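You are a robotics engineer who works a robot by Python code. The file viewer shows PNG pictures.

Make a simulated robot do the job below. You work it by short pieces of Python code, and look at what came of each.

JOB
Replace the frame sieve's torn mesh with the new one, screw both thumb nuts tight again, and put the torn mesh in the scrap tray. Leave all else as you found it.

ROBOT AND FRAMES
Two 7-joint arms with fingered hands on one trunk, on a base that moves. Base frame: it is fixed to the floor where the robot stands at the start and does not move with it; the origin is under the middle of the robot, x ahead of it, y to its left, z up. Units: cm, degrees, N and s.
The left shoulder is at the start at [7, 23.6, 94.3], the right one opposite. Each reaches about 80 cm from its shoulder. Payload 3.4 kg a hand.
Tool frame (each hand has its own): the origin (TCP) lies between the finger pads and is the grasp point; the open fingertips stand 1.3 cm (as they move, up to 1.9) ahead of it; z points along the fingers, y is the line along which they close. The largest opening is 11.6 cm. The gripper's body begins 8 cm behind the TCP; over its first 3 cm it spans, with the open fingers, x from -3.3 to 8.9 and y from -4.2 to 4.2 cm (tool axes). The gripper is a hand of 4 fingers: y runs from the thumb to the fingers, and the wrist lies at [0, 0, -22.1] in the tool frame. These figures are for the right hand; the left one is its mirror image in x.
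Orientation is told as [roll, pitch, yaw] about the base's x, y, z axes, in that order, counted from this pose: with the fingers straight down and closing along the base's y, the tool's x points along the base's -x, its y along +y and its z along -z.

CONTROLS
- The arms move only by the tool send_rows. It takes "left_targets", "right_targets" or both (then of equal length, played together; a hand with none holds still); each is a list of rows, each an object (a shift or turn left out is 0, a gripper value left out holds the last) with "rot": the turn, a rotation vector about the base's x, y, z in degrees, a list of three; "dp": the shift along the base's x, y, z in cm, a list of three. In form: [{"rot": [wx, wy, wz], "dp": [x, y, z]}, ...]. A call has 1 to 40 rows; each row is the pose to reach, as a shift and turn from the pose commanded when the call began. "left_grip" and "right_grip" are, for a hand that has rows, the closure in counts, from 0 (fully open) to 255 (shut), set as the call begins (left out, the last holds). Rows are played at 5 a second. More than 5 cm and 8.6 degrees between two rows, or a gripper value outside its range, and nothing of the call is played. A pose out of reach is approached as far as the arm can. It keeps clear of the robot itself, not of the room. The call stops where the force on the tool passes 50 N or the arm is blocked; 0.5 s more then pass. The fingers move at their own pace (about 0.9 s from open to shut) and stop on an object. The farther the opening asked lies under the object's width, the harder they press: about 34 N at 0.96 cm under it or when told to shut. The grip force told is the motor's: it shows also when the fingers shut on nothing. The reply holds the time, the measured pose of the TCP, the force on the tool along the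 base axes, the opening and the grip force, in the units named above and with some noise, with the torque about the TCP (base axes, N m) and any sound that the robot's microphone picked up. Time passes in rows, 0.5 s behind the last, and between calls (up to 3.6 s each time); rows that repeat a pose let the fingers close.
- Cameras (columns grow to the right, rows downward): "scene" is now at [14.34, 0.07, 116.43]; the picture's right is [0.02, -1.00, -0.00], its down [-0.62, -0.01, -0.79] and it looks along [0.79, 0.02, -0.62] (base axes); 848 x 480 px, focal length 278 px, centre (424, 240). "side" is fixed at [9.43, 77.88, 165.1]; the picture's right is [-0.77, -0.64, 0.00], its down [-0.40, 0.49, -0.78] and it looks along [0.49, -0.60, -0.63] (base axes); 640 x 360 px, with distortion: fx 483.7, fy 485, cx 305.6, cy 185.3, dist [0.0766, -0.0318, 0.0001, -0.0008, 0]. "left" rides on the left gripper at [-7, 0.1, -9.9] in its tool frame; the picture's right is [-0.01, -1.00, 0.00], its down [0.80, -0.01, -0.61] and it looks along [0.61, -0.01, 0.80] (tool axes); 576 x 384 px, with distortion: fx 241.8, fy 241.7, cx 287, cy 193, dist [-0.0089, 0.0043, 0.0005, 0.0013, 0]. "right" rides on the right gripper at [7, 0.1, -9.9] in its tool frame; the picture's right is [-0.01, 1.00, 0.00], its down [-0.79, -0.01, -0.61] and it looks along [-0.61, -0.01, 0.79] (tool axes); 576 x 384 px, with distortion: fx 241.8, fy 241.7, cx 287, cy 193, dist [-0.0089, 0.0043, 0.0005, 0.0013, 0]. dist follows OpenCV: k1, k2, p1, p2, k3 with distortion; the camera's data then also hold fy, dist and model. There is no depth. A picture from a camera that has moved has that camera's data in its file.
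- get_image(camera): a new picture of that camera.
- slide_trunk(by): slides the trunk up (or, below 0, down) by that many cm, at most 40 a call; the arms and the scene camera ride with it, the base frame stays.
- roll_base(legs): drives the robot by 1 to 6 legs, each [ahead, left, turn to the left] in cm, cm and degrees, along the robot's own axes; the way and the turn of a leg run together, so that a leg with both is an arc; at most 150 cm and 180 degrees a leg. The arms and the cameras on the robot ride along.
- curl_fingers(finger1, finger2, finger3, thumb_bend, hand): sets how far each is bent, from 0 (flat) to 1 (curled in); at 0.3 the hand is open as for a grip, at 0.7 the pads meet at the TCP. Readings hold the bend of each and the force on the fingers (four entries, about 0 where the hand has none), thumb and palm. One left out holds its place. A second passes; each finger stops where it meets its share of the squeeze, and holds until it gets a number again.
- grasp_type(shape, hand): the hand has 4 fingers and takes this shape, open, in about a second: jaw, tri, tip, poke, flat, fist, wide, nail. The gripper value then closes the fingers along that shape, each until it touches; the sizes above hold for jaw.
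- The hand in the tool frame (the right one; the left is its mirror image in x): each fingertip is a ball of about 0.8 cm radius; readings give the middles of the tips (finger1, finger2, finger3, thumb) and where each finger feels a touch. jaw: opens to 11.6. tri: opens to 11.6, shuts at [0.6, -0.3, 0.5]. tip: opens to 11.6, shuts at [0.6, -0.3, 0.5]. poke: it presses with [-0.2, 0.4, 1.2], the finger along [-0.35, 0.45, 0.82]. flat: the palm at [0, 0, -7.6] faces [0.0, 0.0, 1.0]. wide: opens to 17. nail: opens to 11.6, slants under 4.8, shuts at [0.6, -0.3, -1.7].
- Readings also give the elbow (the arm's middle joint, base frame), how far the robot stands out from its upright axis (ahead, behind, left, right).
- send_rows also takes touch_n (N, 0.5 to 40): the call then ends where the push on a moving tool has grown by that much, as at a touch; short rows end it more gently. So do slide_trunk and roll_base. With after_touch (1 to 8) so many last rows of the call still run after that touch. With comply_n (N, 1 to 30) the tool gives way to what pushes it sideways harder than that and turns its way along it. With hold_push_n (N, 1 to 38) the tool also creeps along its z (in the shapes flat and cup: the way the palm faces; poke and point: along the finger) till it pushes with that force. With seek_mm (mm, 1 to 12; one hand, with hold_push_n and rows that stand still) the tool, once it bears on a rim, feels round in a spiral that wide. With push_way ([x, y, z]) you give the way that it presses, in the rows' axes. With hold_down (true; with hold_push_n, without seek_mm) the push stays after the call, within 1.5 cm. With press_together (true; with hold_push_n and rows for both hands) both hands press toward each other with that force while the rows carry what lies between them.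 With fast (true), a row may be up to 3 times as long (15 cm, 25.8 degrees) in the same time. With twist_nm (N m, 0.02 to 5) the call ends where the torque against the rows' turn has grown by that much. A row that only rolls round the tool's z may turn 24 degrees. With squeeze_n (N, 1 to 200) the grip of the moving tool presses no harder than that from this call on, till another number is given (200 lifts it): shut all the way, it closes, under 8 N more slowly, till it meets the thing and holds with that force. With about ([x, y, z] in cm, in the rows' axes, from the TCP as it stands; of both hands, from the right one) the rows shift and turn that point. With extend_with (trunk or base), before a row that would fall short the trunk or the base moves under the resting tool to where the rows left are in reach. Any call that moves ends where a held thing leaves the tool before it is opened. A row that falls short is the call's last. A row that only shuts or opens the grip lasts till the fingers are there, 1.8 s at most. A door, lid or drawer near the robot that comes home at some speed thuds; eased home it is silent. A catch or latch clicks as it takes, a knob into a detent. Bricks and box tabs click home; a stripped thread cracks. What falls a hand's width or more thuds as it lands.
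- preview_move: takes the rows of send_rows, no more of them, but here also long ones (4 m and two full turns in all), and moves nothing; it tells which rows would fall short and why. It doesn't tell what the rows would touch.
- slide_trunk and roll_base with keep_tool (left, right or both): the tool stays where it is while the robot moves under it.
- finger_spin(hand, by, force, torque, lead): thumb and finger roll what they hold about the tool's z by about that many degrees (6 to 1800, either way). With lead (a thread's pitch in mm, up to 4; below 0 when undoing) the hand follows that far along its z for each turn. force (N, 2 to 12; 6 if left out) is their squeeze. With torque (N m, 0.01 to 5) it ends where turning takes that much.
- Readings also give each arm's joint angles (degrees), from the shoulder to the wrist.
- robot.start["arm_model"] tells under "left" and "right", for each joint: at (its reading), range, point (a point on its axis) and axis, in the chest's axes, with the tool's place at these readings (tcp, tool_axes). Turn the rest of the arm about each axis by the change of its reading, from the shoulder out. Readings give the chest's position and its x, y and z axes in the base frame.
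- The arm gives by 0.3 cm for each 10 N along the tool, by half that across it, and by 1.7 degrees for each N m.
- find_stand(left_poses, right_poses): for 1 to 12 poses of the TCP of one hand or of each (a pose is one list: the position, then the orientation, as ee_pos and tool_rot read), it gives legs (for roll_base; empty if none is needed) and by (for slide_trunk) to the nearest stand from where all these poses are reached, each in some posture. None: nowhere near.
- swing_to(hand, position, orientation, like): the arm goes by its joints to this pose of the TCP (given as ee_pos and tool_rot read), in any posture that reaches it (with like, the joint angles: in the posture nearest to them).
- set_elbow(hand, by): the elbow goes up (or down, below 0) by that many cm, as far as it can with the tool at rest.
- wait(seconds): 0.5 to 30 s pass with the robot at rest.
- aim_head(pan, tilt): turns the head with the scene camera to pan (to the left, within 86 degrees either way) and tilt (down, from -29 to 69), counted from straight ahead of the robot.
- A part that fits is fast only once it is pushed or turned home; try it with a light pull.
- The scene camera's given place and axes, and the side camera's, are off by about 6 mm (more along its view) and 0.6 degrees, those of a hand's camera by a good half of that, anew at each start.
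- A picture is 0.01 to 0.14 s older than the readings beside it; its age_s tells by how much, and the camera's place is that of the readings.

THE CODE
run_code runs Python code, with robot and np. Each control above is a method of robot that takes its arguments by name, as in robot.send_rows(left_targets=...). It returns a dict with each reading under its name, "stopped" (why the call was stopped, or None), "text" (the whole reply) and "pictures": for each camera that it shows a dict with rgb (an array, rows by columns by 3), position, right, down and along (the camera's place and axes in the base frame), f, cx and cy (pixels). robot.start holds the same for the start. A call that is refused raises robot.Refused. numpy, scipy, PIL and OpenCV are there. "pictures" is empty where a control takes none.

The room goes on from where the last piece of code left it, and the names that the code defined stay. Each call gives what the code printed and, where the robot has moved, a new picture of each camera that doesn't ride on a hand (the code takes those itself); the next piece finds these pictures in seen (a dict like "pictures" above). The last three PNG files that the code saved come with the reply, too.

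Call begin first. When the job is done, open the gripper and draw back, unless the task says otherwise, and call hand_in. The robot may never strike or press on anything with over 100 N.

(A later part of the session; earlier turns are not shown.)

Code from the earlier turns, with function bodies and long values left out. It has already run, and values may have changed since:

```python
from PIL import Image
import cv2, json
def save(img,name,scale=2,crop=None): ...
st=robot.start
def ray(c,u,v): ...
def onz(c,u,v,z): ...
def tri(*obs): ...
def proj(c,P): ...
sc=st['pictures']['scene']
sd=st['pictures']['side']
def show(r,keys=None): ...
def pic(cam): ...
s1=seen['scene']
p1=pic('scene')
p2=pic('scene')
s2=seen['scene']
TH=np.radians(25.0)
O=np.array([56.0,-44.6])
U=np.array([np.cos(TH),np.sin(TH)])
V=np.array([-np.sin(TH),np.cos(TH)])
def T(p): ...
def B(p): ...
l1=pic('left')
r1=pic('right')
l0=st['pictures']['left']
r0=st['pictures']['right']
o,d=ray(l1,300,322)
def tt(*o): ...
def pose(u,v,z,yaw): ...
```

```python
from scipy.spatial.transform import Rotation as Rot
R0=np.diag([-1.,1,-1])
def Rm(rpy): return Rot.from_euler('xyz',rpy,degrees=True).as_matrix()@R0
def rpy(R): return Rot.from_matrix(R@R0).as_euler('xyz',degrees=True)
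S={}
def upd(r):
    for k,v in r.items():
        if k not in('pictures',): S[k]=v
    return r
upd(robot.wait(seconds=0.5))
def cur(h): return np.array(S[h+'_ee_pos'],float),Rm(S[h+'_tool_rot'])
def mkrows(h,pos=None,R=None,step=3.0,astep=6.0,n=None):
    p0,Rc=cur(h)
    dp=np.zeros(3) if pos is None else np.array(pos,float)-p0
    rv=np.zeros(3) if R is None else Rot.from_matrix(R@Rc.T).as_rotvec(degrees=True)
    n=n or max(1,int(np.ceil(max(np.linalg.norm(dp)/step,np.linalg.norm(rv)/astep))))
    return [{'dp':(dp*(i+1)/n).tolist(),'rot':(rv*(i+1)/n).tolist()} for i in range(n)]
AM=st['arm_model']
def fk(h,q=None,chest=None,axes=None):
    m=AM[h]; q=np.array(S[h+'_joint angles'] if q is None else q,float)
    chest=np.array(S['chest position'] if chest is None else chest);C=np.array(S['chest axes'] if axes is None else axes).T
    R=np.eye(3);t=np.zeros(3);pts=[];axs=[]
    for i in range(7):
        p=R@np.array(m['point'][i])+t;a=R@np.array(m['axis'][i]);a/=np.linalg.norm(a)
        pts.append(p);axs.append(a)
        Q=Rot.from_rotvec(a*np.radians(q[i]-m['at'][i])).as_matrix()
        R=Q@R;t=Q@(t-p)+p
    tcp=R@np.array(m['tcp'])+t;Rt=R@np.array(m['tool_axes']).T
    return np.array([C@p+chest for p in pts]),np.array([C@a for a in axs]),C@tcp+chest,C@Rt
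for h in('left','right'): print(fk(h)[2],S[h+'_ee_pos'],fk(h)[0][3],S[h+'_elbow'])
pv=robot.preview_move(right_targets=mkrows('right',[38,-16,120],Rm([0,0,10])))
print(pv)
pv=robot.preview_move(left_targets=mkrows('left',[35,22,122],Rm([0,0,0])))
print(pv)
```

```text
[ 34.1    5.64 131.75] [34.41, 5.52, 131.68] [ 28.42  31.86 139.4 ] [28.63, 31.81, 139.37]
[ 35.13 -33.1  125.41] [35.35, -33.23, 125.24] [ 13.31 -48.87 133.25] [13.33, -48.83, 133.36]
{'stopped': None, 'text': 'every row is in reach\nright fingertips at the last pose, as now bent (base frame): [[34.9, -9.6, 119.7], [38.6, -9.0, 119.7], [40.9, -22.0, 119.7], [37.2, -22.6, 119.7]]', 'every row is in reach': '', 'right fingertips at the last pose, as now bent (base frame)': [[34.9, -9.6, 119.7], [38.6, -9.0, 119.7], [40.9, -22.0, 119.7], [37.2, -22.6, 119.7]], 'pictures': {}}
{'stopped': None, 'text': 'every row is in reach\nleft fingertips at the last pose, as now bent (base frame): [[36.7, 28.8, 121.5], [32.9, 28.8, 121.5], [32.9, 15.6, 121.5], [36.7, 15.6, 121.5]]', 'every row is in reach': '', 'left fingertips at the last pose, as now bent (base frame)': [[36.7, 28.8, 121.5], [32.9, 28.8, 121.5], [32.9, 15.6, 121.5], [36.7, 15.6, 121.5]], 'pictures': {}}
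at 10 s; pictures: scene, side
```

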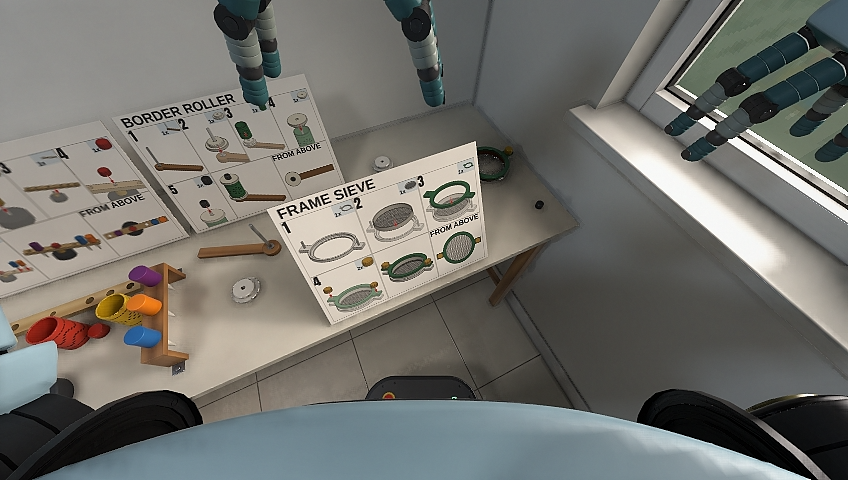

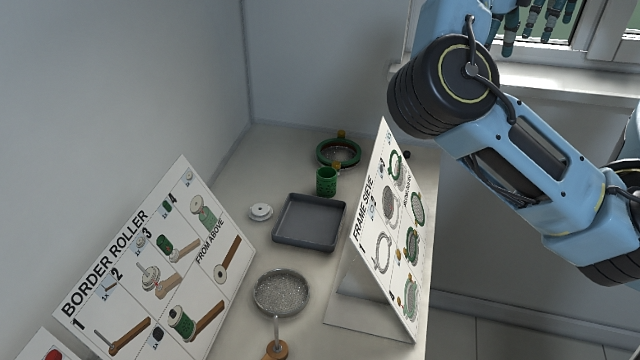

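```python
def brief(h):
    P,A,t,R=fk(h)
    print(h,'stop:',S.get('stopped'),'| T',T(S[h+'_ee_pos']),'B',S[h+'_ee_pos'],'rot',S[h+'_tool_rot'],'F',S[h+'_ft_force'],'M',S[h+'_wrist_torque'],'w',S[h+'_width'],'ff',S[h+'_finger_force'])
    print('   q',S[h+'_joint angles'],'sh',T(P[1]),'el',T(P[3]),'wr',T(P[5]),'t',S['clock'])
def mv(h,pos=None,R=None,step=3.0,astep=6.0,n=None,hold=0,quiet=False,**kw):
    rows=mkrows(h,pos,R,step,astep,n); rows+= [rows[-1]]*hold
    r=upd(robot.send_rows(**{h+'_targets':rows},**kw))
    if not quiet or r['stopped']: brief(h)
    if 'sound' in r or 'sounds' in r or 'heard' in r['text'].lower(): print(r['text'])
    return r
r=mv('left',[35,24,122],Rm([0,0,0]))
r=mv('right',[42,-15,120],Rm([0,0,0]))
print(r['text'])
```

```text
left stop: None | T [ 10.    71.3  121.92] B [34.93, 24.25, 121.92] rot [0.1, 0.1, 0.0] F [0.3, 0.3, -0.5] M [0.01, 0.01, 0.03] w 11.6 ff 0.2
   q [125.6, 65.3, -89.9, 119.6, -59.7, 110.0, -30.2] sh [-15.64  82.69 124.29] el [  4.7   99.32 132.45] wr [  9.72  71.63 144.17] t 12.9
right stop: None | T [ -0.12  32.89 120.04] B [41.99, -14.84, 120.04] rot [0.1, 0.1, 0.0] F [0.1, 0.7, -0.1] M [0.0, 0.01, -0.01] w 11.59 ff 0.0
   q [136.2, 40.2, -112.6, 104.3, -54.8, 91.3, 147.5] sh [-35.37  39.78 124.43] el [-27.08  18.68 140.  ] wr [ -0.24  32.96 142.3 ] t 15.6
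clock: 15.6
left_ee_pos: [34.93, 24.41, 122.01]
left_tool_rot: [0.0, 0.1, 0.0]
left_ft_force: [0.6, -0.5, 0.3]
left_wrist_torque: [0.0, 0.0, 0.04]
left_width: 11.6
left_finger_force: 0.0
left_shape: jaw
left_bend: [0.3, 0.3, 0.3, 0.3]
left_finger forces: [0.0, 0.0, 0.0, 0.0, 0.2, 0.0]
left_fingertips: [[-1.91, 6.64, 0.53], [1.99, 6.63, 0.48], [1.87, -6.62, 0.5], [-1.86, -6.6, 0.56]]
left_joint angles: [125.7, 65.4, -89.9, 119.6, -59.7, 110.1, -30.2]
left_elbow: [18.38, 47.38, 132.25]
right_ee_pos: [41.99, -14.84, 120.04]
right_tool_rot: [0.1, 0.1, 0.0]
right_ft_force: [0.1, 0.7, -0.1]
right_wrist_torque: [0.0, 0.01, -0.01]
right_width: 11.59
right_finger_force: 0.0
right_shape: jaw
right_bend: [0.3, 0.3, 0.3, 0.3]
right_finger forces: [0.0, 0.1, 0.0, 0.0, 0.0, 0.0]
right_fingertips: [[1.92, 6.56, 0.5], [-1.96, 6.62, 0.43], [-1.86, -6.59, 0.55], [1.89, -6.61, 0.51]]
right_joint angles: [136.2, 40.2, -112.6, 104.3, -54.8, 91.3, 147.5]
right_elbow: [23.52, -39.21, 139.63]
right joints allow a turn about the tool's z of: [40.0, -330.0]
trunk travel left (down, up): [-75.0, 19.0]
robot x, y, heading: [0.09, -0.03, 0.0]
stands out: [46.9, 26.3, 53.7, 46.4]
chest position: [0.33, 0.01, 124.39]
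chest axes: [[1.0, 0.0, -0.0022], [0.0, 1.0, -0.0003], [0.0022, 0.0003, 1.0]]
head pan, tilt: [-0.1, 59.9]
at 16 s; pictures: scene, side
```

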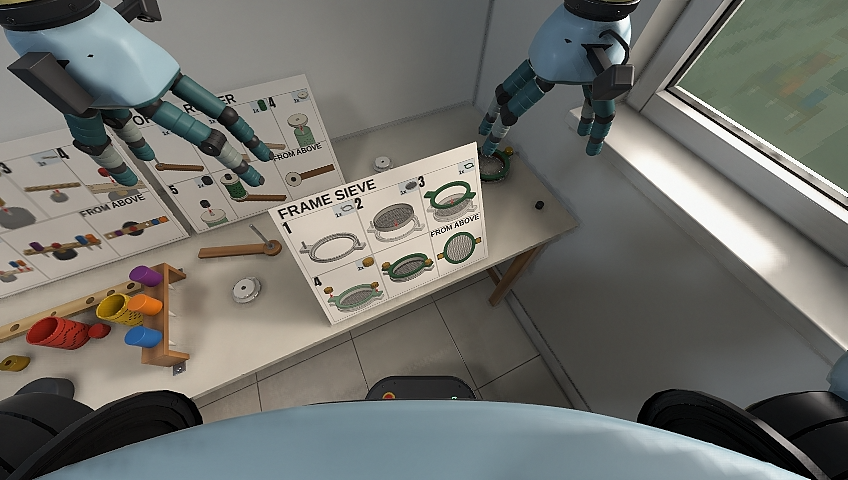

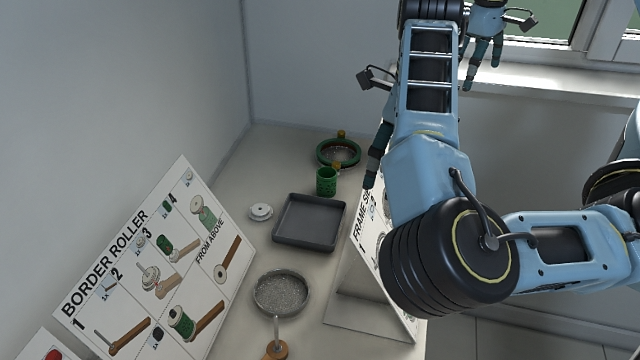

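```python
def drive(u,v,head,**kw):
    x,y,hd=S['robot x, y, heading']; tgt=B([u,v]); d=tgt-np.array([x,y]); a=np.radians(head)
    legs=[]
    if abs(head-hd)>0.5: legs.append([0,0,head-hd])
    else: a=np.radians(hd)
    legs.append([float(d[0]*np.cos(a)+d[1]*np.sin(a)),float(-d[0]*np.sin(a)+d[1]*np.cos(a)),0])
    r=upd(robot.roll_base(legs=legs,**kw)); print(legs,r['stopped'],S['robot x, y, heading'],T(S['robot x, y, heading'][:2]))
    return r
r=drive(-11,52,13)
brief('left');brief('right')
upd(robot.aim_head(pan=-15,tilt=55))
save(pic('right'),'a.png',2);save(pic('left'),'b.png',2)
```

```text
[[0, 0, 13.0], [22.87993029944109, -7.428040596680885, 0]] None [24.18, -2.53, 12.9] [-11.06  51.58]
left stop: None | T [ 28.12  68.48 122.01] B [52.54, 29.35, 122.01] rot [0.0, 0.1, 12.9] F [-0.9, 1.1, 0.4] M [0.01, -0.01, 0.01] w 11.6 ff 0.1
   q [125.6, 65.4, -89.8, 119.7, -59.7, 109.9, -30.2] sh [  0.83  73.87 124.39] el [ 16.92  94.65 132.5 ] wr [ 28.    68.79 144.25] t 18.8
right stop: None | T [ 27.    28.79 120.07] B [68.3, -7.1, 120.07] rot [-0.1, 0.1, 12.9] F [-0.4, 0.6, -0.8] M [-0.01, 0.02, 0.08] w 11.59 ff 0.0
   q [136.2, 40.1, -112.6, 104.2, -54.9, 91.4, 147.4] sh [ -9.07  27.71 124.45] el [  3.77   9.02 140.01] wr [ 26.75  28.93 142.29] t 18.8
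at 20 s; pictures: scene, side, a.png, b.png
```

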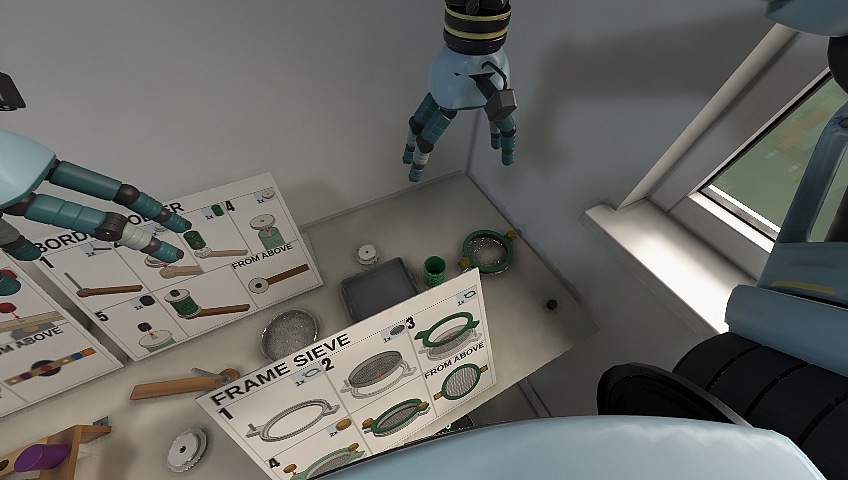

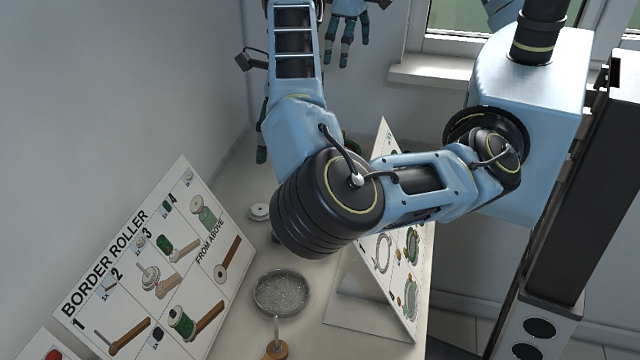

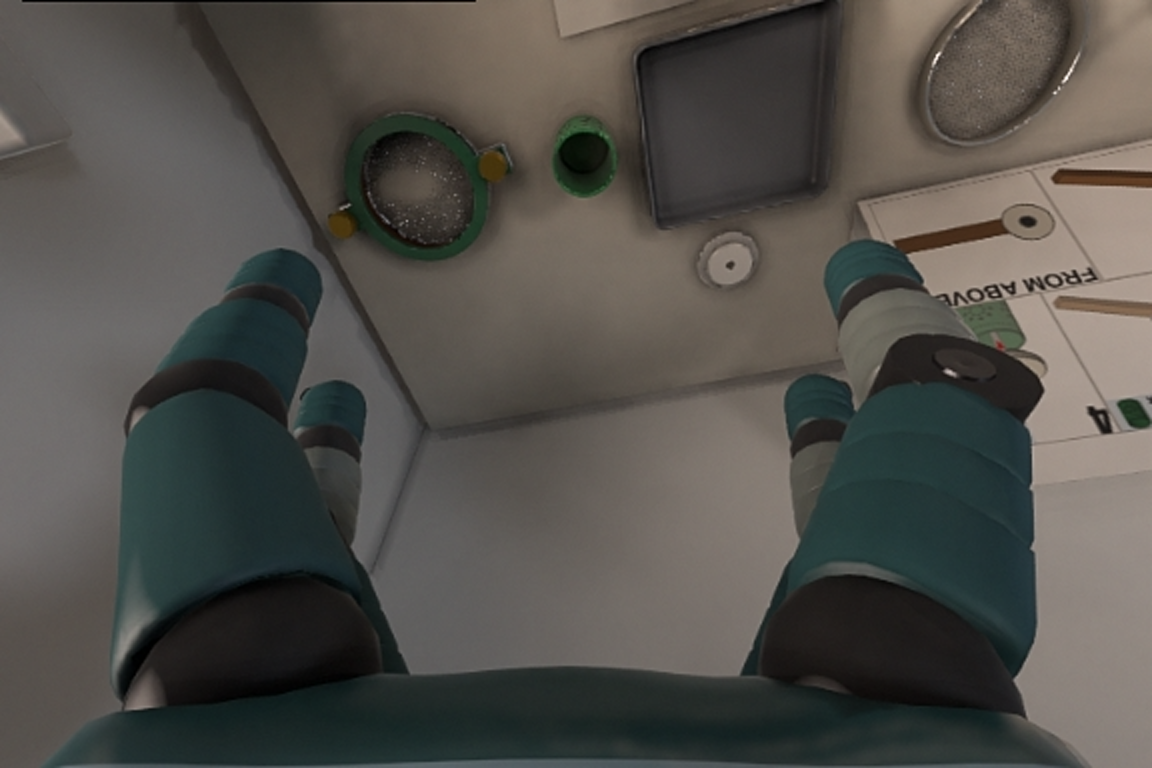

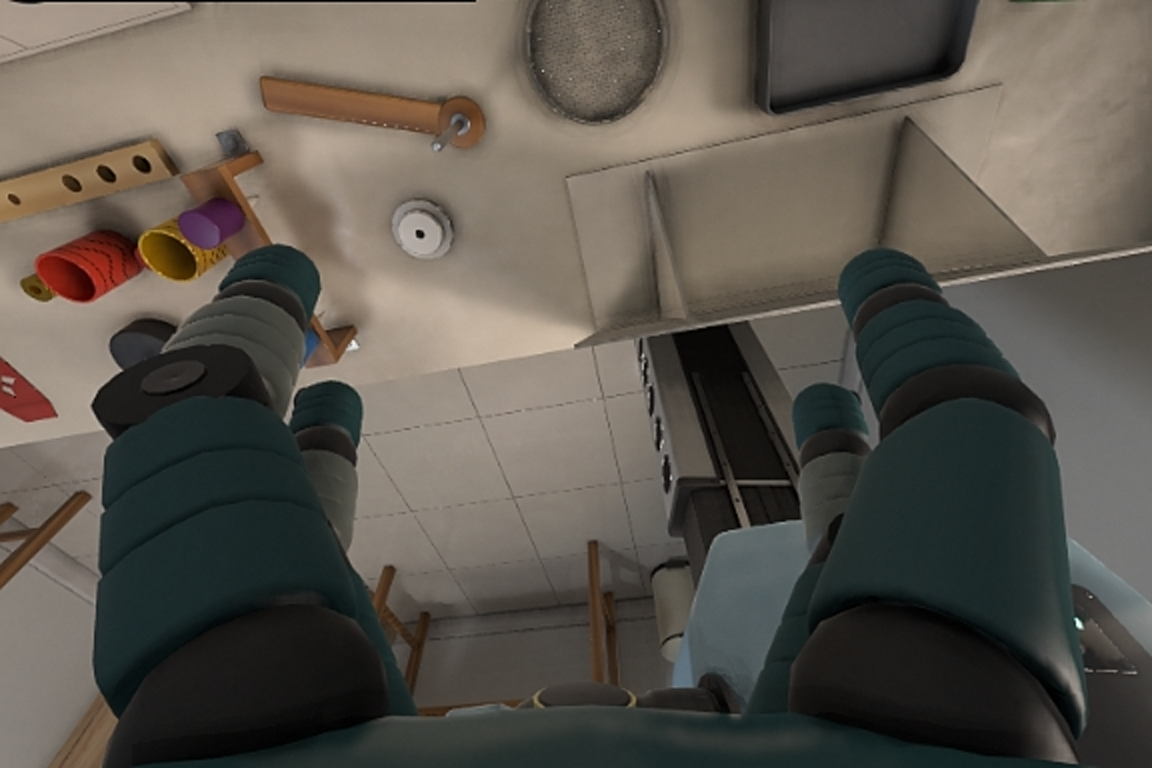

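```python
v0=pic('right'); l2=pic('left'); s3=seen['scene']
r=mv('right',B([30,18,112]),Rm([0,0,25]))
v1=pic('right')
r=mv('right',B([30,16,102]),Rm([0,0,25]))
v2=pic('right');save(v2,'a.png',2)
```

```text
right stop: None | T [ 30.23  18.02 112.02] B [75.78, -15.49, 112.02] rot [-0.1, 0.1, 24.9] F [0.6, 0.0, -0.5] M [0.02, 0.0, 0.01] w 11.59 ff 0.1
   q [126.3, 51.2, -118.6, 100.0, -68.5, 87.5, 120.7] sh [ -9.05  27.77 124.29] el [  2.66   5.08 134.52] wr [ 30.17  18.23 134.16] t 21.8
right stop: None | T [ 29.86  16.02 102.08] B [76.29, -17.46, 102.08] rot [-0.1, 0.0, 24.9] F [-0.1, -0.3, -1.2] M [-0.01, 0.0, -0.01] w 11.59 ff 0.0
   q [118.0, 54.1, -124.9, 102.8, -76.8, 75.5, 120.1] sh [ -9.24  27.67 124.18] el [  2.65   3.88 131.17] wr [ 29.66  16.2  124.22] t 23.2
at 23 s; pictures: scene, side, a.png
```

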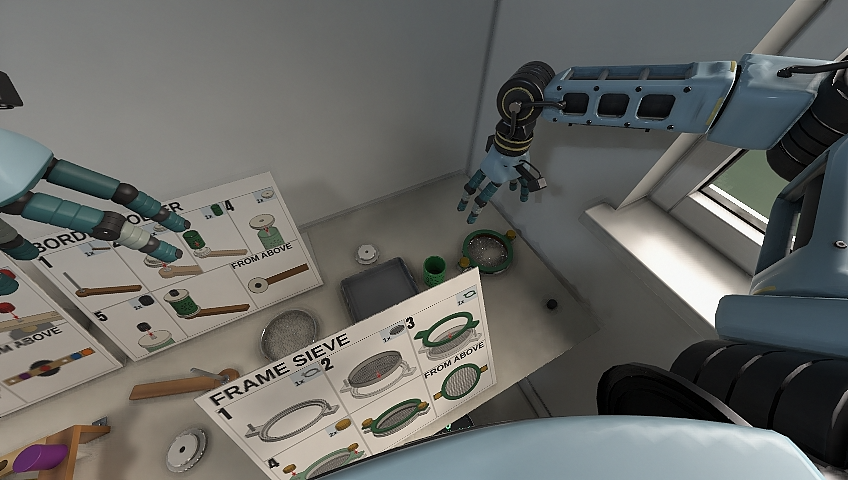

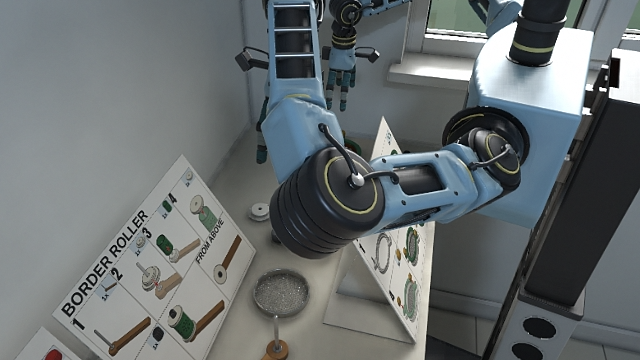

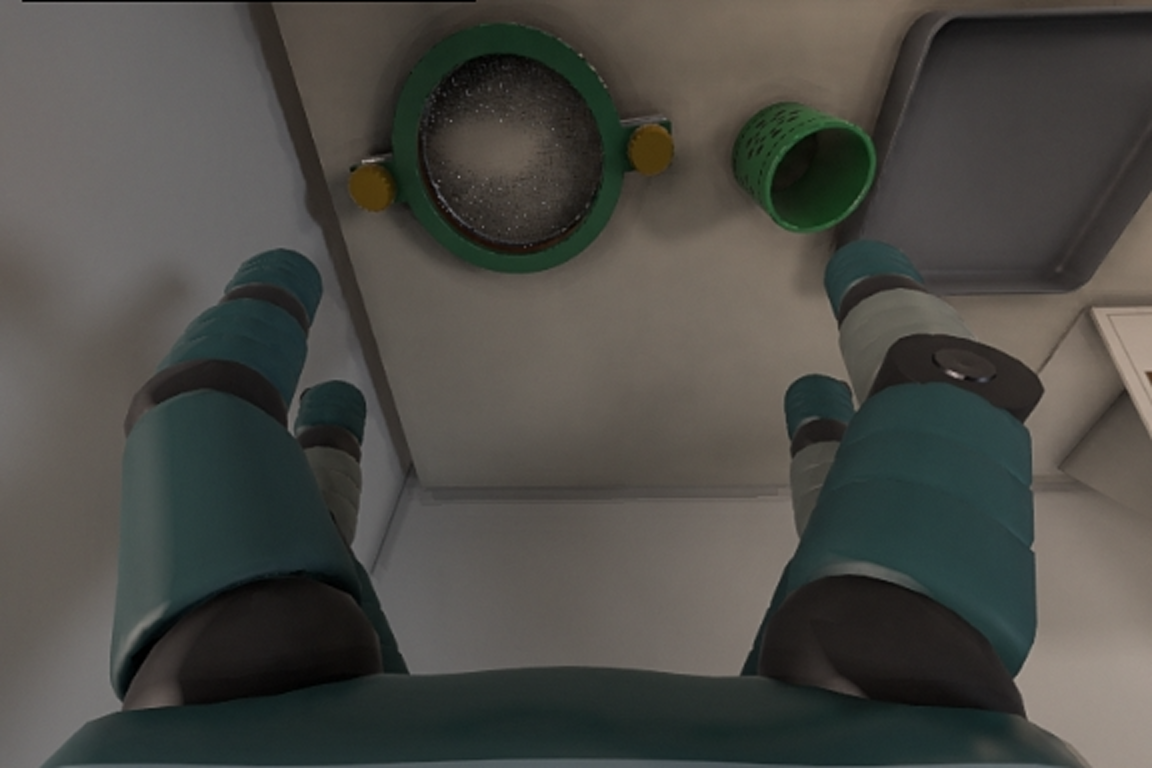

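```python
r=upd(robot.set_elbow(hand='right',by=8)); brief('right')
save(v1,'a.png',2)
save(v2,'b.png',5,(160,0,360,150))
s4=pic('scene')
```

```text
right stop: None | T [ 29.87  16.05 102.11] B [76.29, -17.43, 102.11] rot [0.0, -0.1, 25.4] F [0.8, 1.2, -0.3] M [-0.04, -0.02, 0.03] w 11.59 ff 0.0
   q [131.6, 45.2, -144.5, 102.7, -65.1, 64.4, 115.7] sh [ -9.17  27.71 124.39] el [  3.49   6.37 136.24] wr [ 29.75  16.18 124.26] t 24.1
at 24 s; pictures: scene, side, a.png, b.png
```

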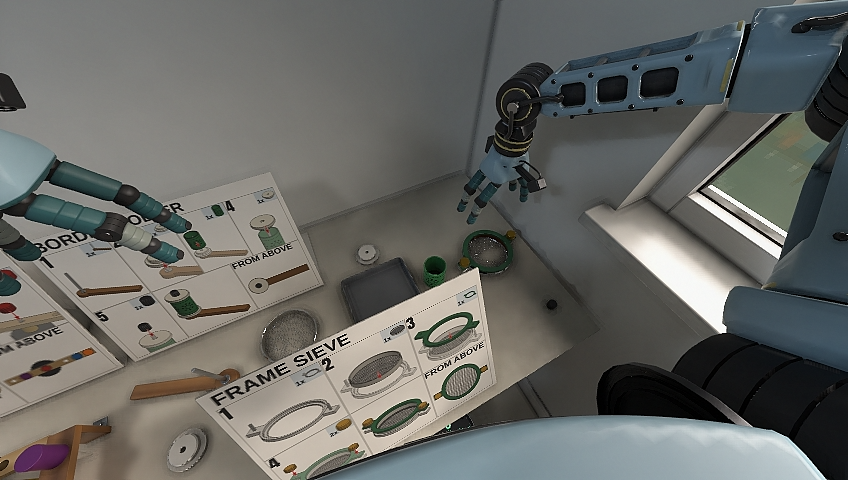

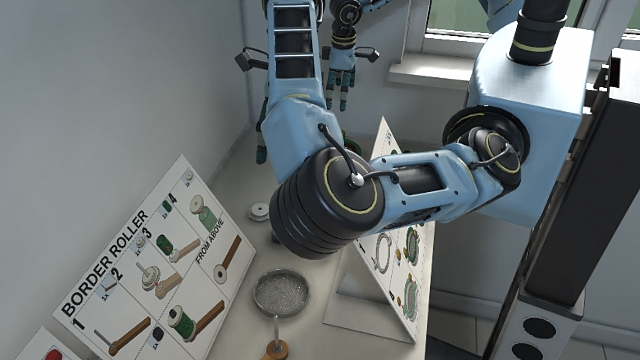

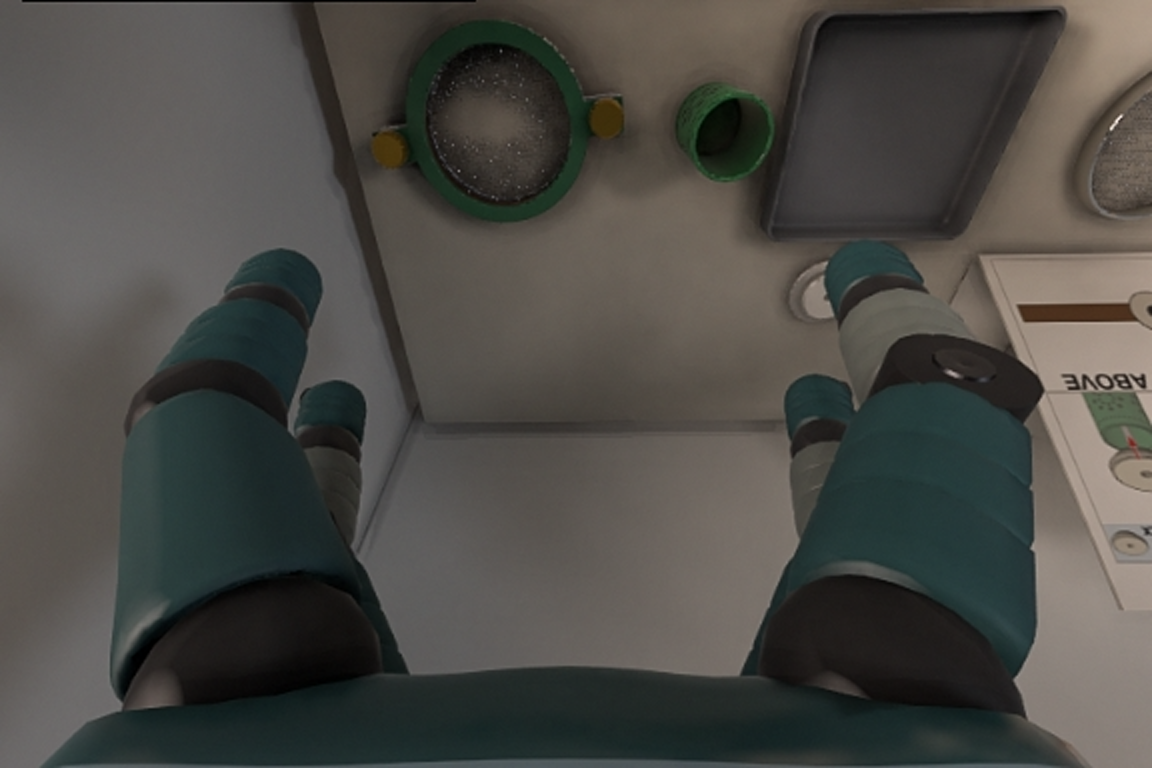

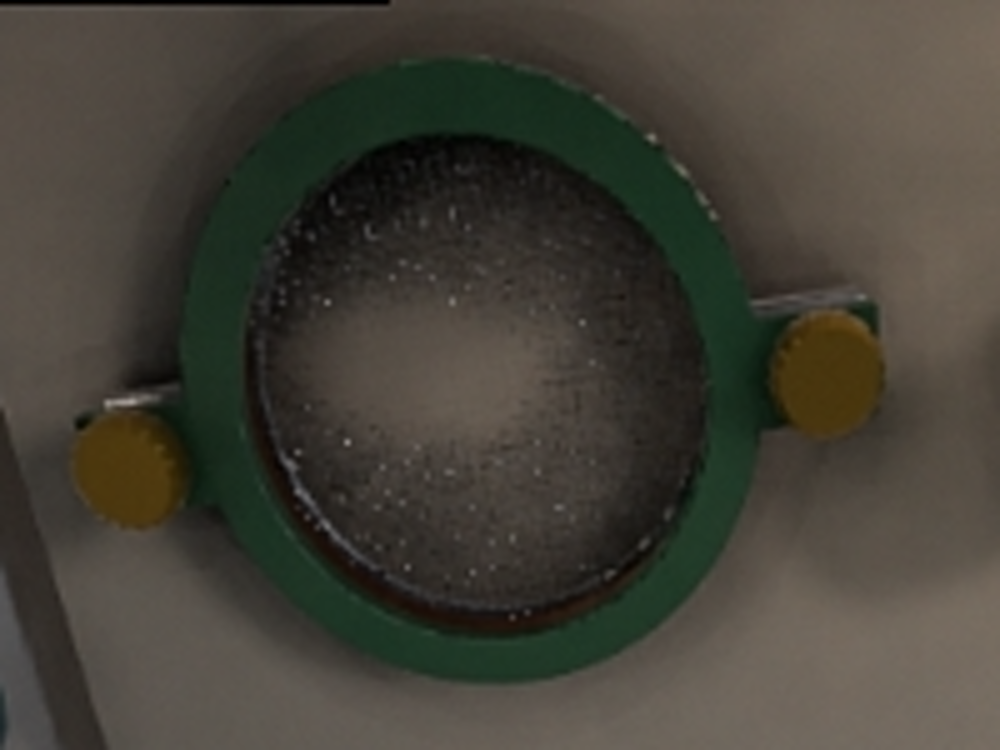

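```python
print('far',tt((v0,171,112),(v1,194.5,75),(v2,185.5,94.5)))
print('near',tt((v0,246,83),(v1,302.8,59),(v2,326,75.2)))
print('recess edge',tt((s1,596,240),(s4,615,209),(r1,254,266)))
print('recess back',tt((s1,625,228),(s4,646,196),(r1,220,273)))
print('sill',tt((s1,561,240),(s4,585,214),(r1,281,263)))
def ortho(c,z,u0,u1,v0_,v1_,ppc=30,grid=True,gain=1.0):
    # up = +u, left = +v
    us=np.linspace(u1,u0,int((u1-u0)*ppc)+1);vs=np.linspace(v1_,v0_,int((v1_-v0_)*ppc)+1)
    VV,UU=np.meshgrid(vs,us)
    P=np.stack([O[0]+UU*U[0]+VV*V[0],O[1]+UU*U[1]+VV*V[1],np.full_like(UU,z)],-1).reshape(-1,3)
    px=proj(c,P).reshape(UU.shape+(2,)).astype(np.float32)
    im=cv2.remap(np.ascontiguousarray(c['rgb']),px[...,0],px[...,1],cv2.INTER_CUBIC)
    im=np.clip(im.astype(float)*gain,0,255).astype(np.uint8)
    if grid:
        for u in range(int(np.ceil(u0)),int(u1)+1):
            y=int(round((u1-u)*ppc))
            for v in range(int(np.ceil(v0_)),int(v1_)+1):
                x=int(round((v1_-v)*ppc)); cv2.circle(im,(x,y),2 if(u%5==0 and v%5==0) else 1,(0,255,255) if (u%5==0 or v%5==0) else (255,255,255),-1)
            if u%2==0: cv2.putText(im,str(u),(2,y+4),0,0.45,(255,255,0),1)
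        for v in range(int(np.ceil(v0_)),int(v1_)+1):
            if v%2==0: cv2.putText(im,str(v),(int((v1_-v)*ppc)-6,12),0,0.45,(255,255,0),1)
    return im
Image.fromarray(ortho(v2,80,20,42,-4,36,gain=1.5)).save('a.png')
Image.fromarray(ortho(v0,77,15,62,-6,76,ppc=16,gain=1.3)).save('b.png')
```

```text
far (array([31.03,  3.55, 81.02]), [0.07, 0.13, 0.13])
near (array([28.97, 20.38, 81.69]), [0.08, 0.19, 0.11])
recess edge (array([ 15.04,  -2.6 , 103.52]), [1.44, 1.16, 0.67])
recess back (array([ 14.28, -10.71, 104.2 ]), [1.91, 1.61, 0.33])
sill (array([ 18.5 ,   2.54, 102.06]), [0.27, 0.59, 0.73])
at 24 s; pictures: a.png, b.png
```

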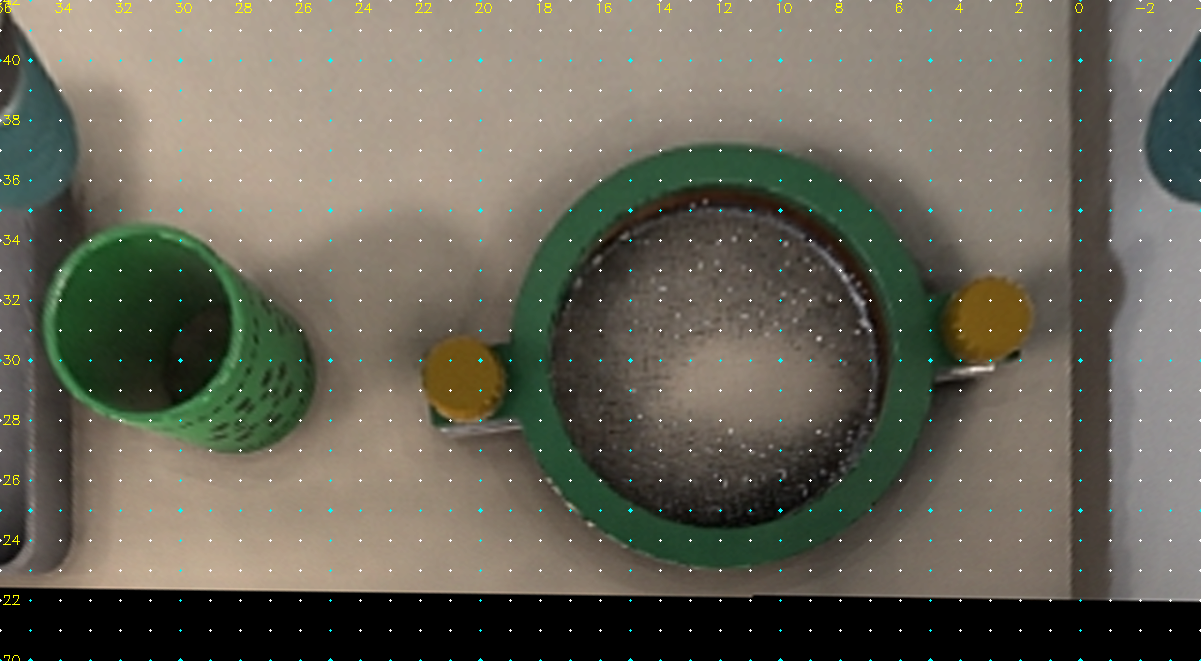

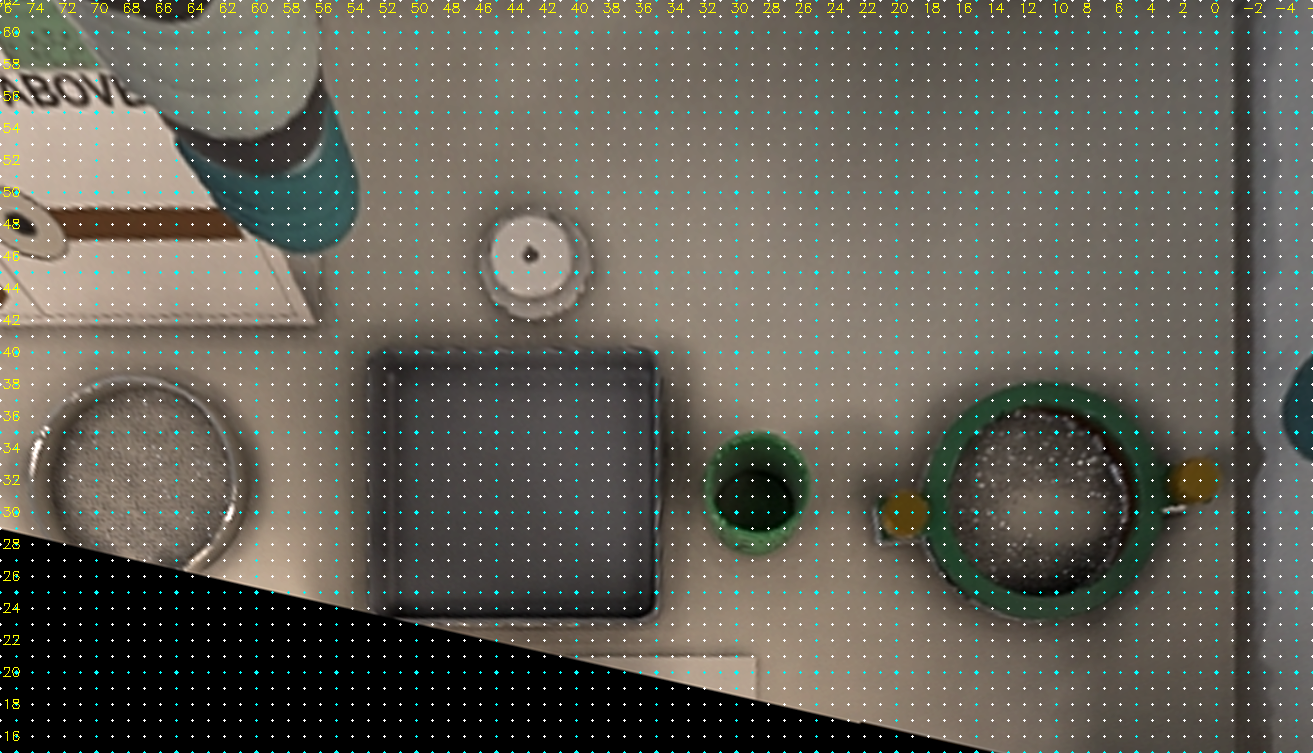

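```python
r=upd(robot.slide_trunk(by=12,keep_tool='right')); brief('right')
r=mv('right',B([30,16,94]),Rm([0,0,25]))
v3=pic('right');save(v3,'a.png',2)
```

```text
right stop: None | T [ 29.93  16.06 101.99] B [76.34, -17.4, 101.99] rot [-0.1, 0.0, 25.3] F [-0.2, 0.0, -0.3] M [0.02, 0.0, 0.01] w 11.59 ff 0.1
   q [114.3, 40.5, -146.6, 97.5, -72.6, 49.5, 118.8] sh [ -9.17  27.69 136.46] el [  7.78   7.13 143.27] wr [ 29.77  16.17 124.19] t 26.5
right stop: None | T [29.97 16.1  94.11] B [76.36, -17.34, 94.11] rot [0.3, -0.2, 24.8] F [-0.1, 0.1, -0.1] M [-0.01, -0.02, 0.0] w 11.59 ff 0.0
   q [93.6, 43.3, -132.3, 89.0, -85.6, 50.0, 121.1] sh [ -9.2   27.65 135.99] el [  8.16   6.32 135.42] wr [ 29.73  15.96 116.15] t 27.6
at 28 s; pictures: scene, side, a.png
```

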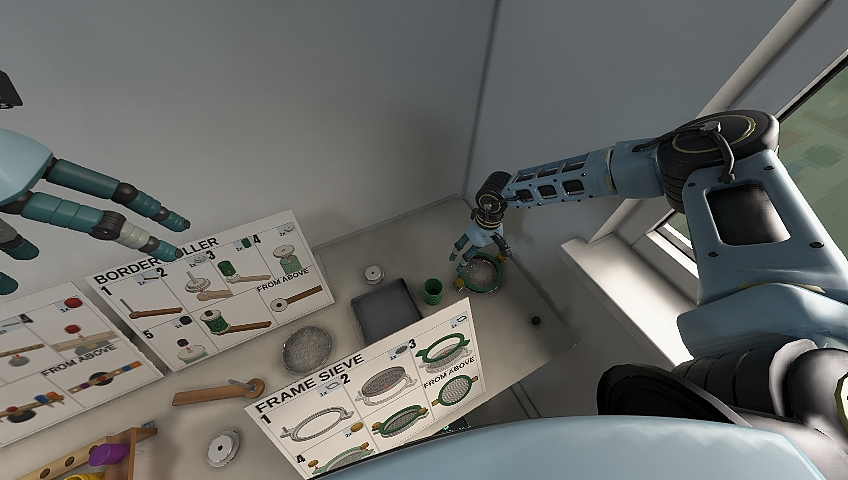

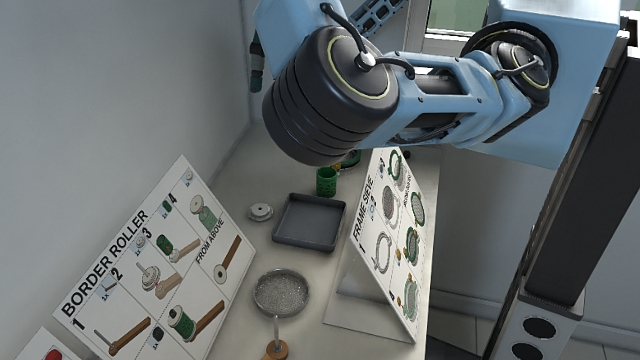

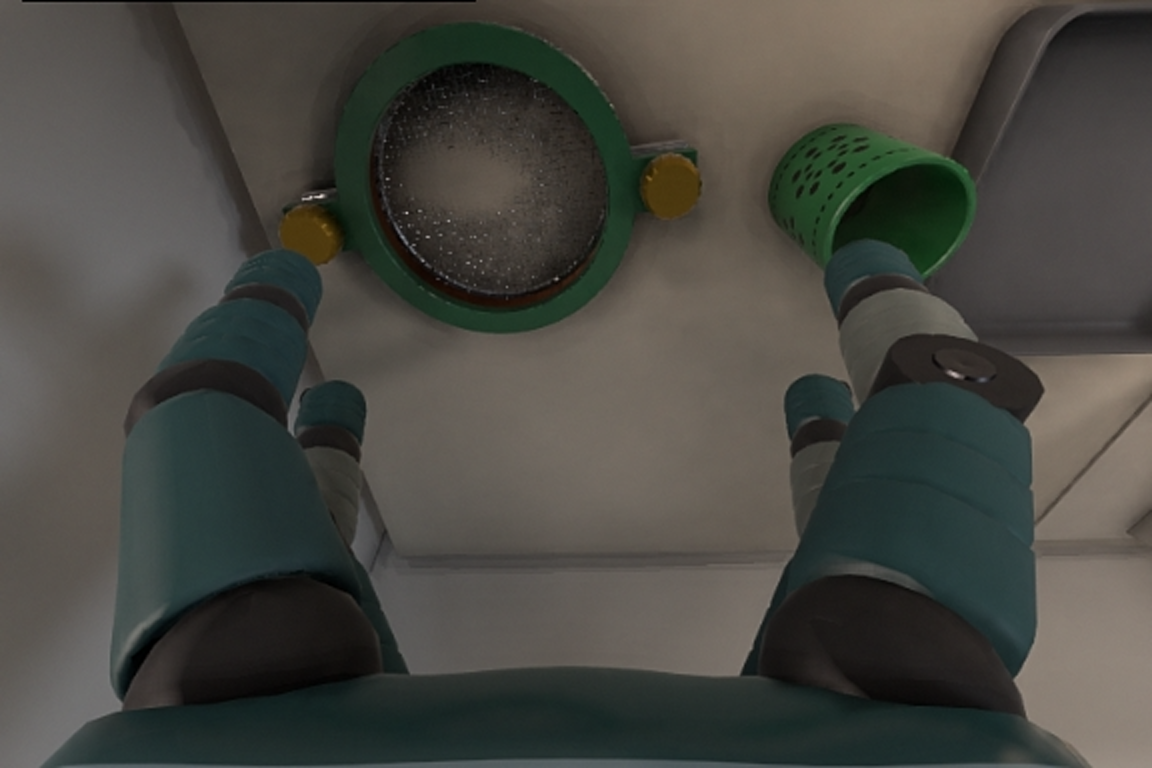

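```python
from scipy.optimize import least_squares
def stand(u,v,head,z):
    a=np.radians(head);C=np.array([[np.cos(a),np.sin(a),0],[-np.sin(a),np.cos(a),0],[0,0,1]])
    return B([u,v,z]),C
def ik(h,pos,R,sw,chest,axes,q0=None):
    # sw: swivel, 0 = elbow up, 90 = outward, 180 = down
    m=AM[h];lo,hi=np.array(m['range']).T
    q0=np.clip(np.array(S[h+'_joint angles'] if q0 is None else q0,float),lo+1,hi-1)
    def f(q):
        P,A,t,Rt=fk(h,q,chest,axes)
        n=P[5]-P[1];n/=np.linalg.norm(n);up=np.array([0,0,1.])-n*n[2];up/=np.linalg.norm(up)
        out=np.cross(n,up)*(1 if h=='right' else -1)
        e=P[3]-P[1];e-=n*(e@n);e/=np.linalg.norm(e)+1e-6
        w=up*np.cos(np.radians(sw))+out*np.sin(np.radians(sw))
        return np.r_[t-pos,Rot.from_matrix(Rt@R.T).as_rotvec()*30,(e-w)*3]
    s=least_squares(f,q0,bounds=(lo,hi),max_nfev=60)
    return s.x,np.linalg.norm(s.fun[:6]),np.linalg.norm(s.fun[6:])
def dboard(p):
    a=np.array([2,77.]);b=np.array([16.8,104.3]);x=np.array([p[0],p[2]])
    t=np.clip((x-a)@(b-a)/((b-a)@(b-a)),0,1);d=np.linalg.norm(x-a-t*(b-a));dv=max(29.2-p[1],p[1]-71.2,0)
    return np.hypot(d,dv)
def dwall(p):
    d=p[1]+2.3
    if p[0]<15 and p[2]>103: d=min(np.hypot(15-p[0],max(d,0)),p[1]+10)
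    ds=np.linalg.norm([max(p[0]-19.5,0),max(p[1]-2.8,0),max(p[2]-103,99-p[2],0)])
    return min(d,ds)
def clear(P,t):
    pts=[];
    for a,b,r0_,r1_ in[(P[1],P[3],7,6.5),(P[3],P[5],6.5,4.5),(P[5],P[5]+(t-P[5])*0.6,4.5,4.5)]:
        for s in np.linspace(0,1,8): pts.append((T(a+(b-a)*s),r0_+(r1_-r0_)*s))
    pts+=[(T(P[3]),8.5),(T(P[5]),5.5)]
    return round(min(dwall(p)-r for p,r in pts),1),round(min(dboard(p)-r for p,r in pts),1)
for stn in[(-8,47,0,128),(-8,52,8,130),(-9,58,25,132)]:
    ch,C=stand(*stn);print('stand',stn)
    for h,tp,yaw in[('right',[29,20.4,81],25),('right',[31,8,81],25),('left',[29,20.4,81],-30)]:
        q=None
        for sw in(40,70,100,130,160):
            q,e1,e2=ik(h,B(tp),Rm([0,0,yaw]),sw,ch,C,q)
            P,A,t,Rt=fk(h,q,ch,C)
            print(h,tp,sw,'err %.1f %.1f'%(e1,e2),q.round(),'el',T(P[3]).round(),clear(P,t))
```

```text
stand (-8, 47, 0, 128)
right [29, 20.4, 81] 40 err 0.0 0.0 [  93.    4. -147.   80.  -70.   36.  129.] el [ 13.  11. 127.] (np.float64(4.8), np.float64(9.6))
right [29, 20.4, 81] 70 err 0.0 0.0 [  79.   18. -122.   80.  -96.   54.  132.] el [  9.   6. 121.] (np.float64(1.9), np.float64(9.6))
right [29, 20.4, 81] 100 err 0.0 0.0 [  58.   24.  -92.   80. -117.   71.  126.] el [  5.   6. 114.] (np.float64(3.0), np.float64(9.1))
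right [29, 20.4, 81] 130 err 0.0 0.0 [  37.   19.  -61.   80. -139.   86.  115.] el [  1.  10. 108.] (np.float64(-0.4), np.float64(7.5))
right [29, 20.4, 81] 160 err 0.0 0.0 [  21.    6.  -36.   80. -163.   95.   99.] el [ -1.  17. 103.] (np.float64(5.3), np.float64(5.1))
right [31, 8, 81] 40 err 0.0 0.0 [  89.   15. -145.   65.  -60.   41.  101.] el [ 10.   6. 125.] (np.float64(1.4), np.float64(18.7))
right [31, 8, 81] 70 err 0.0 0.0 [  75.   26. -116.   65.  -89.   55.  107.] el [  6.   4. 120.] (np.float64(1.4), np.float64(18.8))
right [31, 8, 81] 100 err 0.0 0.0 [  56.   29.  -82.   65. -114.   70.  103.] el [  3.   4. 114.] (np.float64(0.7), np.float64(17.9))
right [31, 8, 81] 130 err 0.0 0.0 [  39.   22.  -49.   65. -137.   83.   94.] el [  1.   8. 109.] (np.float64(-0.7), np.float64(16.0))
right [31, 8, 81] 160 err 0.0 0.0 [  29.    8.  -22.   65. -163.   91.   81.] el [  1.  14. 106.] (np.float64(2.3), np.float64(12.5))
left [29, 20.4, 81] 40 err 0.1 0.3 [  80.  -23. -144.   45.  -56.   50.  -60.] el [ 25.  44. 122.] (np.float64(14.6), np.float64(6.8))
left [29, 20.4, 81] 70 err 0.0 0.0 [  72.  -17. -124.   44.  -81.   58.  -56.] el [ 26.  46. 119.] (np.float64(14.5), np.float64(6.7))
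left [29, 20.4, 81] 100 err 0.0 0.0 [  61.  -12.  -99.   44. -109.   69.  -58.] el [ 25.  48. 115.] (np.float64(14.5), np.float64(5.0))
left [29, 20.4, 81] 130 err 0.0 0.0 [  49.  -13.  -74.   44. -135.   78.  -63.] el [ 23.  49. 112.] (np.float64(14.5), np.float64(0.9))
left [29, 20.4, 81] 160 err 0.0 0.0 [  38.  -19.  -49.   44. -162.   83.  -73.] el [ 19.  49. 109.] (np.float64(14.5), np.float64(-2.9))
stand (-8, 52, 8, 130)
right [29, 20.4, 81] 40 err 0.0 0.1 [  91.   22. -147.   85.  -80.   34.  130.] el [ 14.  12. 128.] (np.float64(5.3), np.float64(9.6))
right [29, 20.4, 81] 70 err 0.0 0.0 [  75.   35. -119.   85. -101.   52.  129.] el [  9.   8. 122.] (np.float64(3.1), np.float64(9.5))
right [29, 20.4, 81] 100 err 0.0 0.0 [  49.   39.  -82.   85. -121.   69.  122.] el [  4.   8. 115.] (np.float64(4.7), np.float64(8.5))
right [29, 20.4, 81] 130 err 0.0 0.0 [  26.   30.  -47.   85. -141.   84.  109.] el [  0.  12. 109.] (np.float64(2.7), np.float64(6.7))
right [29, 20.4, 81] 160 err 0.0 0.0 [  13.   13.  -21.   85. -164.   93.   92.] el [ -1.  20. 104.] (np.float64(9.0), np.float64(3.5))
right [31, 8, 81] 40 err 0.0 0.0 [  86.   31. -145.   66.  -62.   38.   96.] el [ 11.   8. 126.] (np.float64(2.9), np.float64(18.1))
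right [31, 8, 81] 70 err 0.0 0.0 [  69.   41. -110.   66.  -92.   53.  101.] el [  7.   6. 121.] (np.float64(3.2), np.float64(17.9))
right [31, 8, 81] 100 err 0.0 0.0 [  47.   41.  -70.   66. -115.   68.   97.] el [  3.   7. 116.] (np.float64(1.9), np.float64(16.7))
right [31, 8, 81] 130 err 0.0 0.0 [  30.   31.  -35.   66. -139.   81.   87.] el [  2.  11. 110.] (np.float64(2.0), np.float64(14.1))
right [31, 8, 81] 160 err 0.0 0.0 [  23.   15.   -8.   66. -163.   88.   74.] el [  2.  17. 107.] (np.float64(3.5), np.float64(10.0))
left [29, 20.4, 81] 40 err 5.8 2.6 [  62.  -23. -110.   37. -100.   59.  -61.] el [ 22.  54. 118.] (np.float64(20.2), np.float64(4.9))
left [29, 20.4, 81] 70 err 5.7 1.5 [  60.  -23. -104.   36. -107.   61.  -62.] el [ 21.  54. 117.] (np.float64(20.0), np.float64(4.5))
left [29, 20.4, 81] 100 err 5.6 0.5 [  56.  -23.  -95.   35. -117.   64.  -64.] el [ 20.  54. 116.] (np.float64(19.8), np.float64(3.9))
left [29, 20.4, 81] 130 err 5.6 0.4 [  52.  -23.  -85.   35. -128.   67.  -66.] el [ 20.  54. 115.] (np.float64(19.8), np.float64(2.8))
left [29, 20.4, 81] 160 err 5.7 1.4 [  48.  -23.  -77.   36. -137.   69.  -68.] el [ 19.  55. 114.] (np.float64(19.9), np.float64(1.8))
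stand (-9, 58, 25, 132)
right [29, 20.4, 81] 40 err 0.0 0.2 [  88.   55. -147.   90.  -92.   31.  128.] el [ 15.  13. 129.] (np.float64(6.9), np.float64(9.6))
right [29, 20.4, 81] 70 err 0.0 0.0 [  54.   66.  -99.   90. -109.   49.  122.] el [  9.  11. 124.] (np.float64(5.9), np.float64(9.0))
right [29, 20.4, 81] 100 err 0.0 0.0 [  10.   57.  -39.   90. -125.   67.  112.] el [  3.  12. 116.] (np.float64(8.0), np.float64(7.3))
right [29, 20.4, 81] 130 err 0.0 0.0 [  -3.   37.   -9.   90. -144.   82.   97.] el [ -1.  18. 110.] (np.float64(8.5), np.float64(4.5))
right [29, 20.4, 81] 160 err 0.0 0.1 [  -3.   16.   11.   90. -164.   90.   80.] el [ -1.  27. 106.] (np.float64(14.3), np.float64(0.8))
right [31, 8, 81] 40 err 0.0 0.0 [  79.   60. -138.   67.  -65.   36.   86.] el [ 12.  12. 127.] (np.float64(4.8), np.float64(17.1))
right [31, 8, 81] 70 err 0.0 0.0 [ 43.  66. -81.  67. -94.  51.  91.] el [  7.  11. 122.] (np.float64(4.4), np.float64(16.3))
right [31, 8, 81] 100 err 0.0 0.0 [  13.   56.  -30.   67. -117.   66.   86.] el [  4.  13. 117.] (np.float64(3.5), np.float64(14.1))
right [31, 8, 81] 130 err 0.0 0.0 [   7.   39.   -1.   67. -140.   78.   76.] el [  3.  17. 111.] (np.float64(3.8), np.float64(10.5))
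right [31, 8, 81] 160 err 0.0 0.0 [  10.   23.   22.   67. -164.   86.   62.] el [  5.  23. 108.] (np.float64(4.8), np.float64(5.3))
left [29, 20.4, 81] 40 err 17.4 3.9 [  48.  -23.  -95.   49. -130.   58.  -65.] el [ 15.  68. 116.] (np.float64(30.0), np.float64(1.3))
left [29, 20.4, 81] 70 err 17.4 2.6 [  47.  -23.  -94.   49. -131.   59.  -66.] el [ 15.  68. 116.] (np.float64(30.0), np.float64(1.2))
left [29, 20.4, 81] 100 err 17.4 1.3 [  46.  -23.  -92.   49. -133.   59.  -66.] el [ 15.  68. 115.] (np.float64(30.0), np.float64(1.0))
left [29, 20.4, 81] 130 err 17.4 0.1 [  44.  -23.  -90.   49. -136.   60.  -67.] el [ 15.  68. 115.] (np.float64(30.0), np.float64(0.8))
left [29, 20.4, 81] 160 err 17.4 1.5 [  43.  -23.  -88.   49. -138.   61.  -68.] el [ 14.  68. 114.] (np.float64(30.0), np.float64(0.5))
at 28 s; pictures: none, as the robot has not moved
```

```python
r=drive(-11,59,S['robot x, y, heading'][2],keep_tool='right'); brief('right')
r=upd(robot.roll_base(legs=[[0,0,11]],keep_tool='right')); brief('right');brief('left'); print(S['robot x, y, heading'])
```

```text
[[-1.5080896090281193, 7.2736171468826605, 0]] None [20.59, 4.55, 12.8] [-11.32  59.51]
right stop: None | T [29.97 15.9  94.01] B [76.44, -17.53, 94.01] rot [0.4, -0.2, 24.9] F [0.0, -1.1, 0.1] M [-0.01, 0.02, -0.01] w 11.59 ff 0.1
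   q [91.6, 49.6, -130.4, 81.0, -81.1, 51.2, 105.9] sh [ -9.    34.97 136.11] el [  5.93  11.91 134.79] wr [ 29.82  15.78 116.25] t 29.9
right stop: None | T [29.97 15.98 94.02] B [76.41, -17.45, 94.02] rot [0.2, 0.0, 24.9] F [0.3, -0.5, 0.3] M [0.01, 0.03, 0.01] w 11.59 ff 0.0
   q [96.1, 69.7, -134.6, 91.7, -88.4, 51.0, 109.5] sh [ -4.56  35.83 136.12] el [  6.53  10.67 135.35] wr [ 29.77  15.9  116.33] t 32.0
left stop: None | T [ 24.3   83.07 134.02] B [42.92, 40.96, 134.02] rot [-0.1, -0.1, 24.0] F [-0.4, -0.8, 0.6] M [0.01, 0.01, -0.03] w 11.6 ff 0.1
   q [125.7, 65.1, -89.5, 119.3, -59.6, 110.2, -30.2] sh [ -3.68  83.04 136.1 ] el [  8.21 106.44 144.34] wr [ 23.94  83.2  156.26] t 32.0
[20.9, 4.66, 23.8]
at 32 s; pictures: scene, side
```

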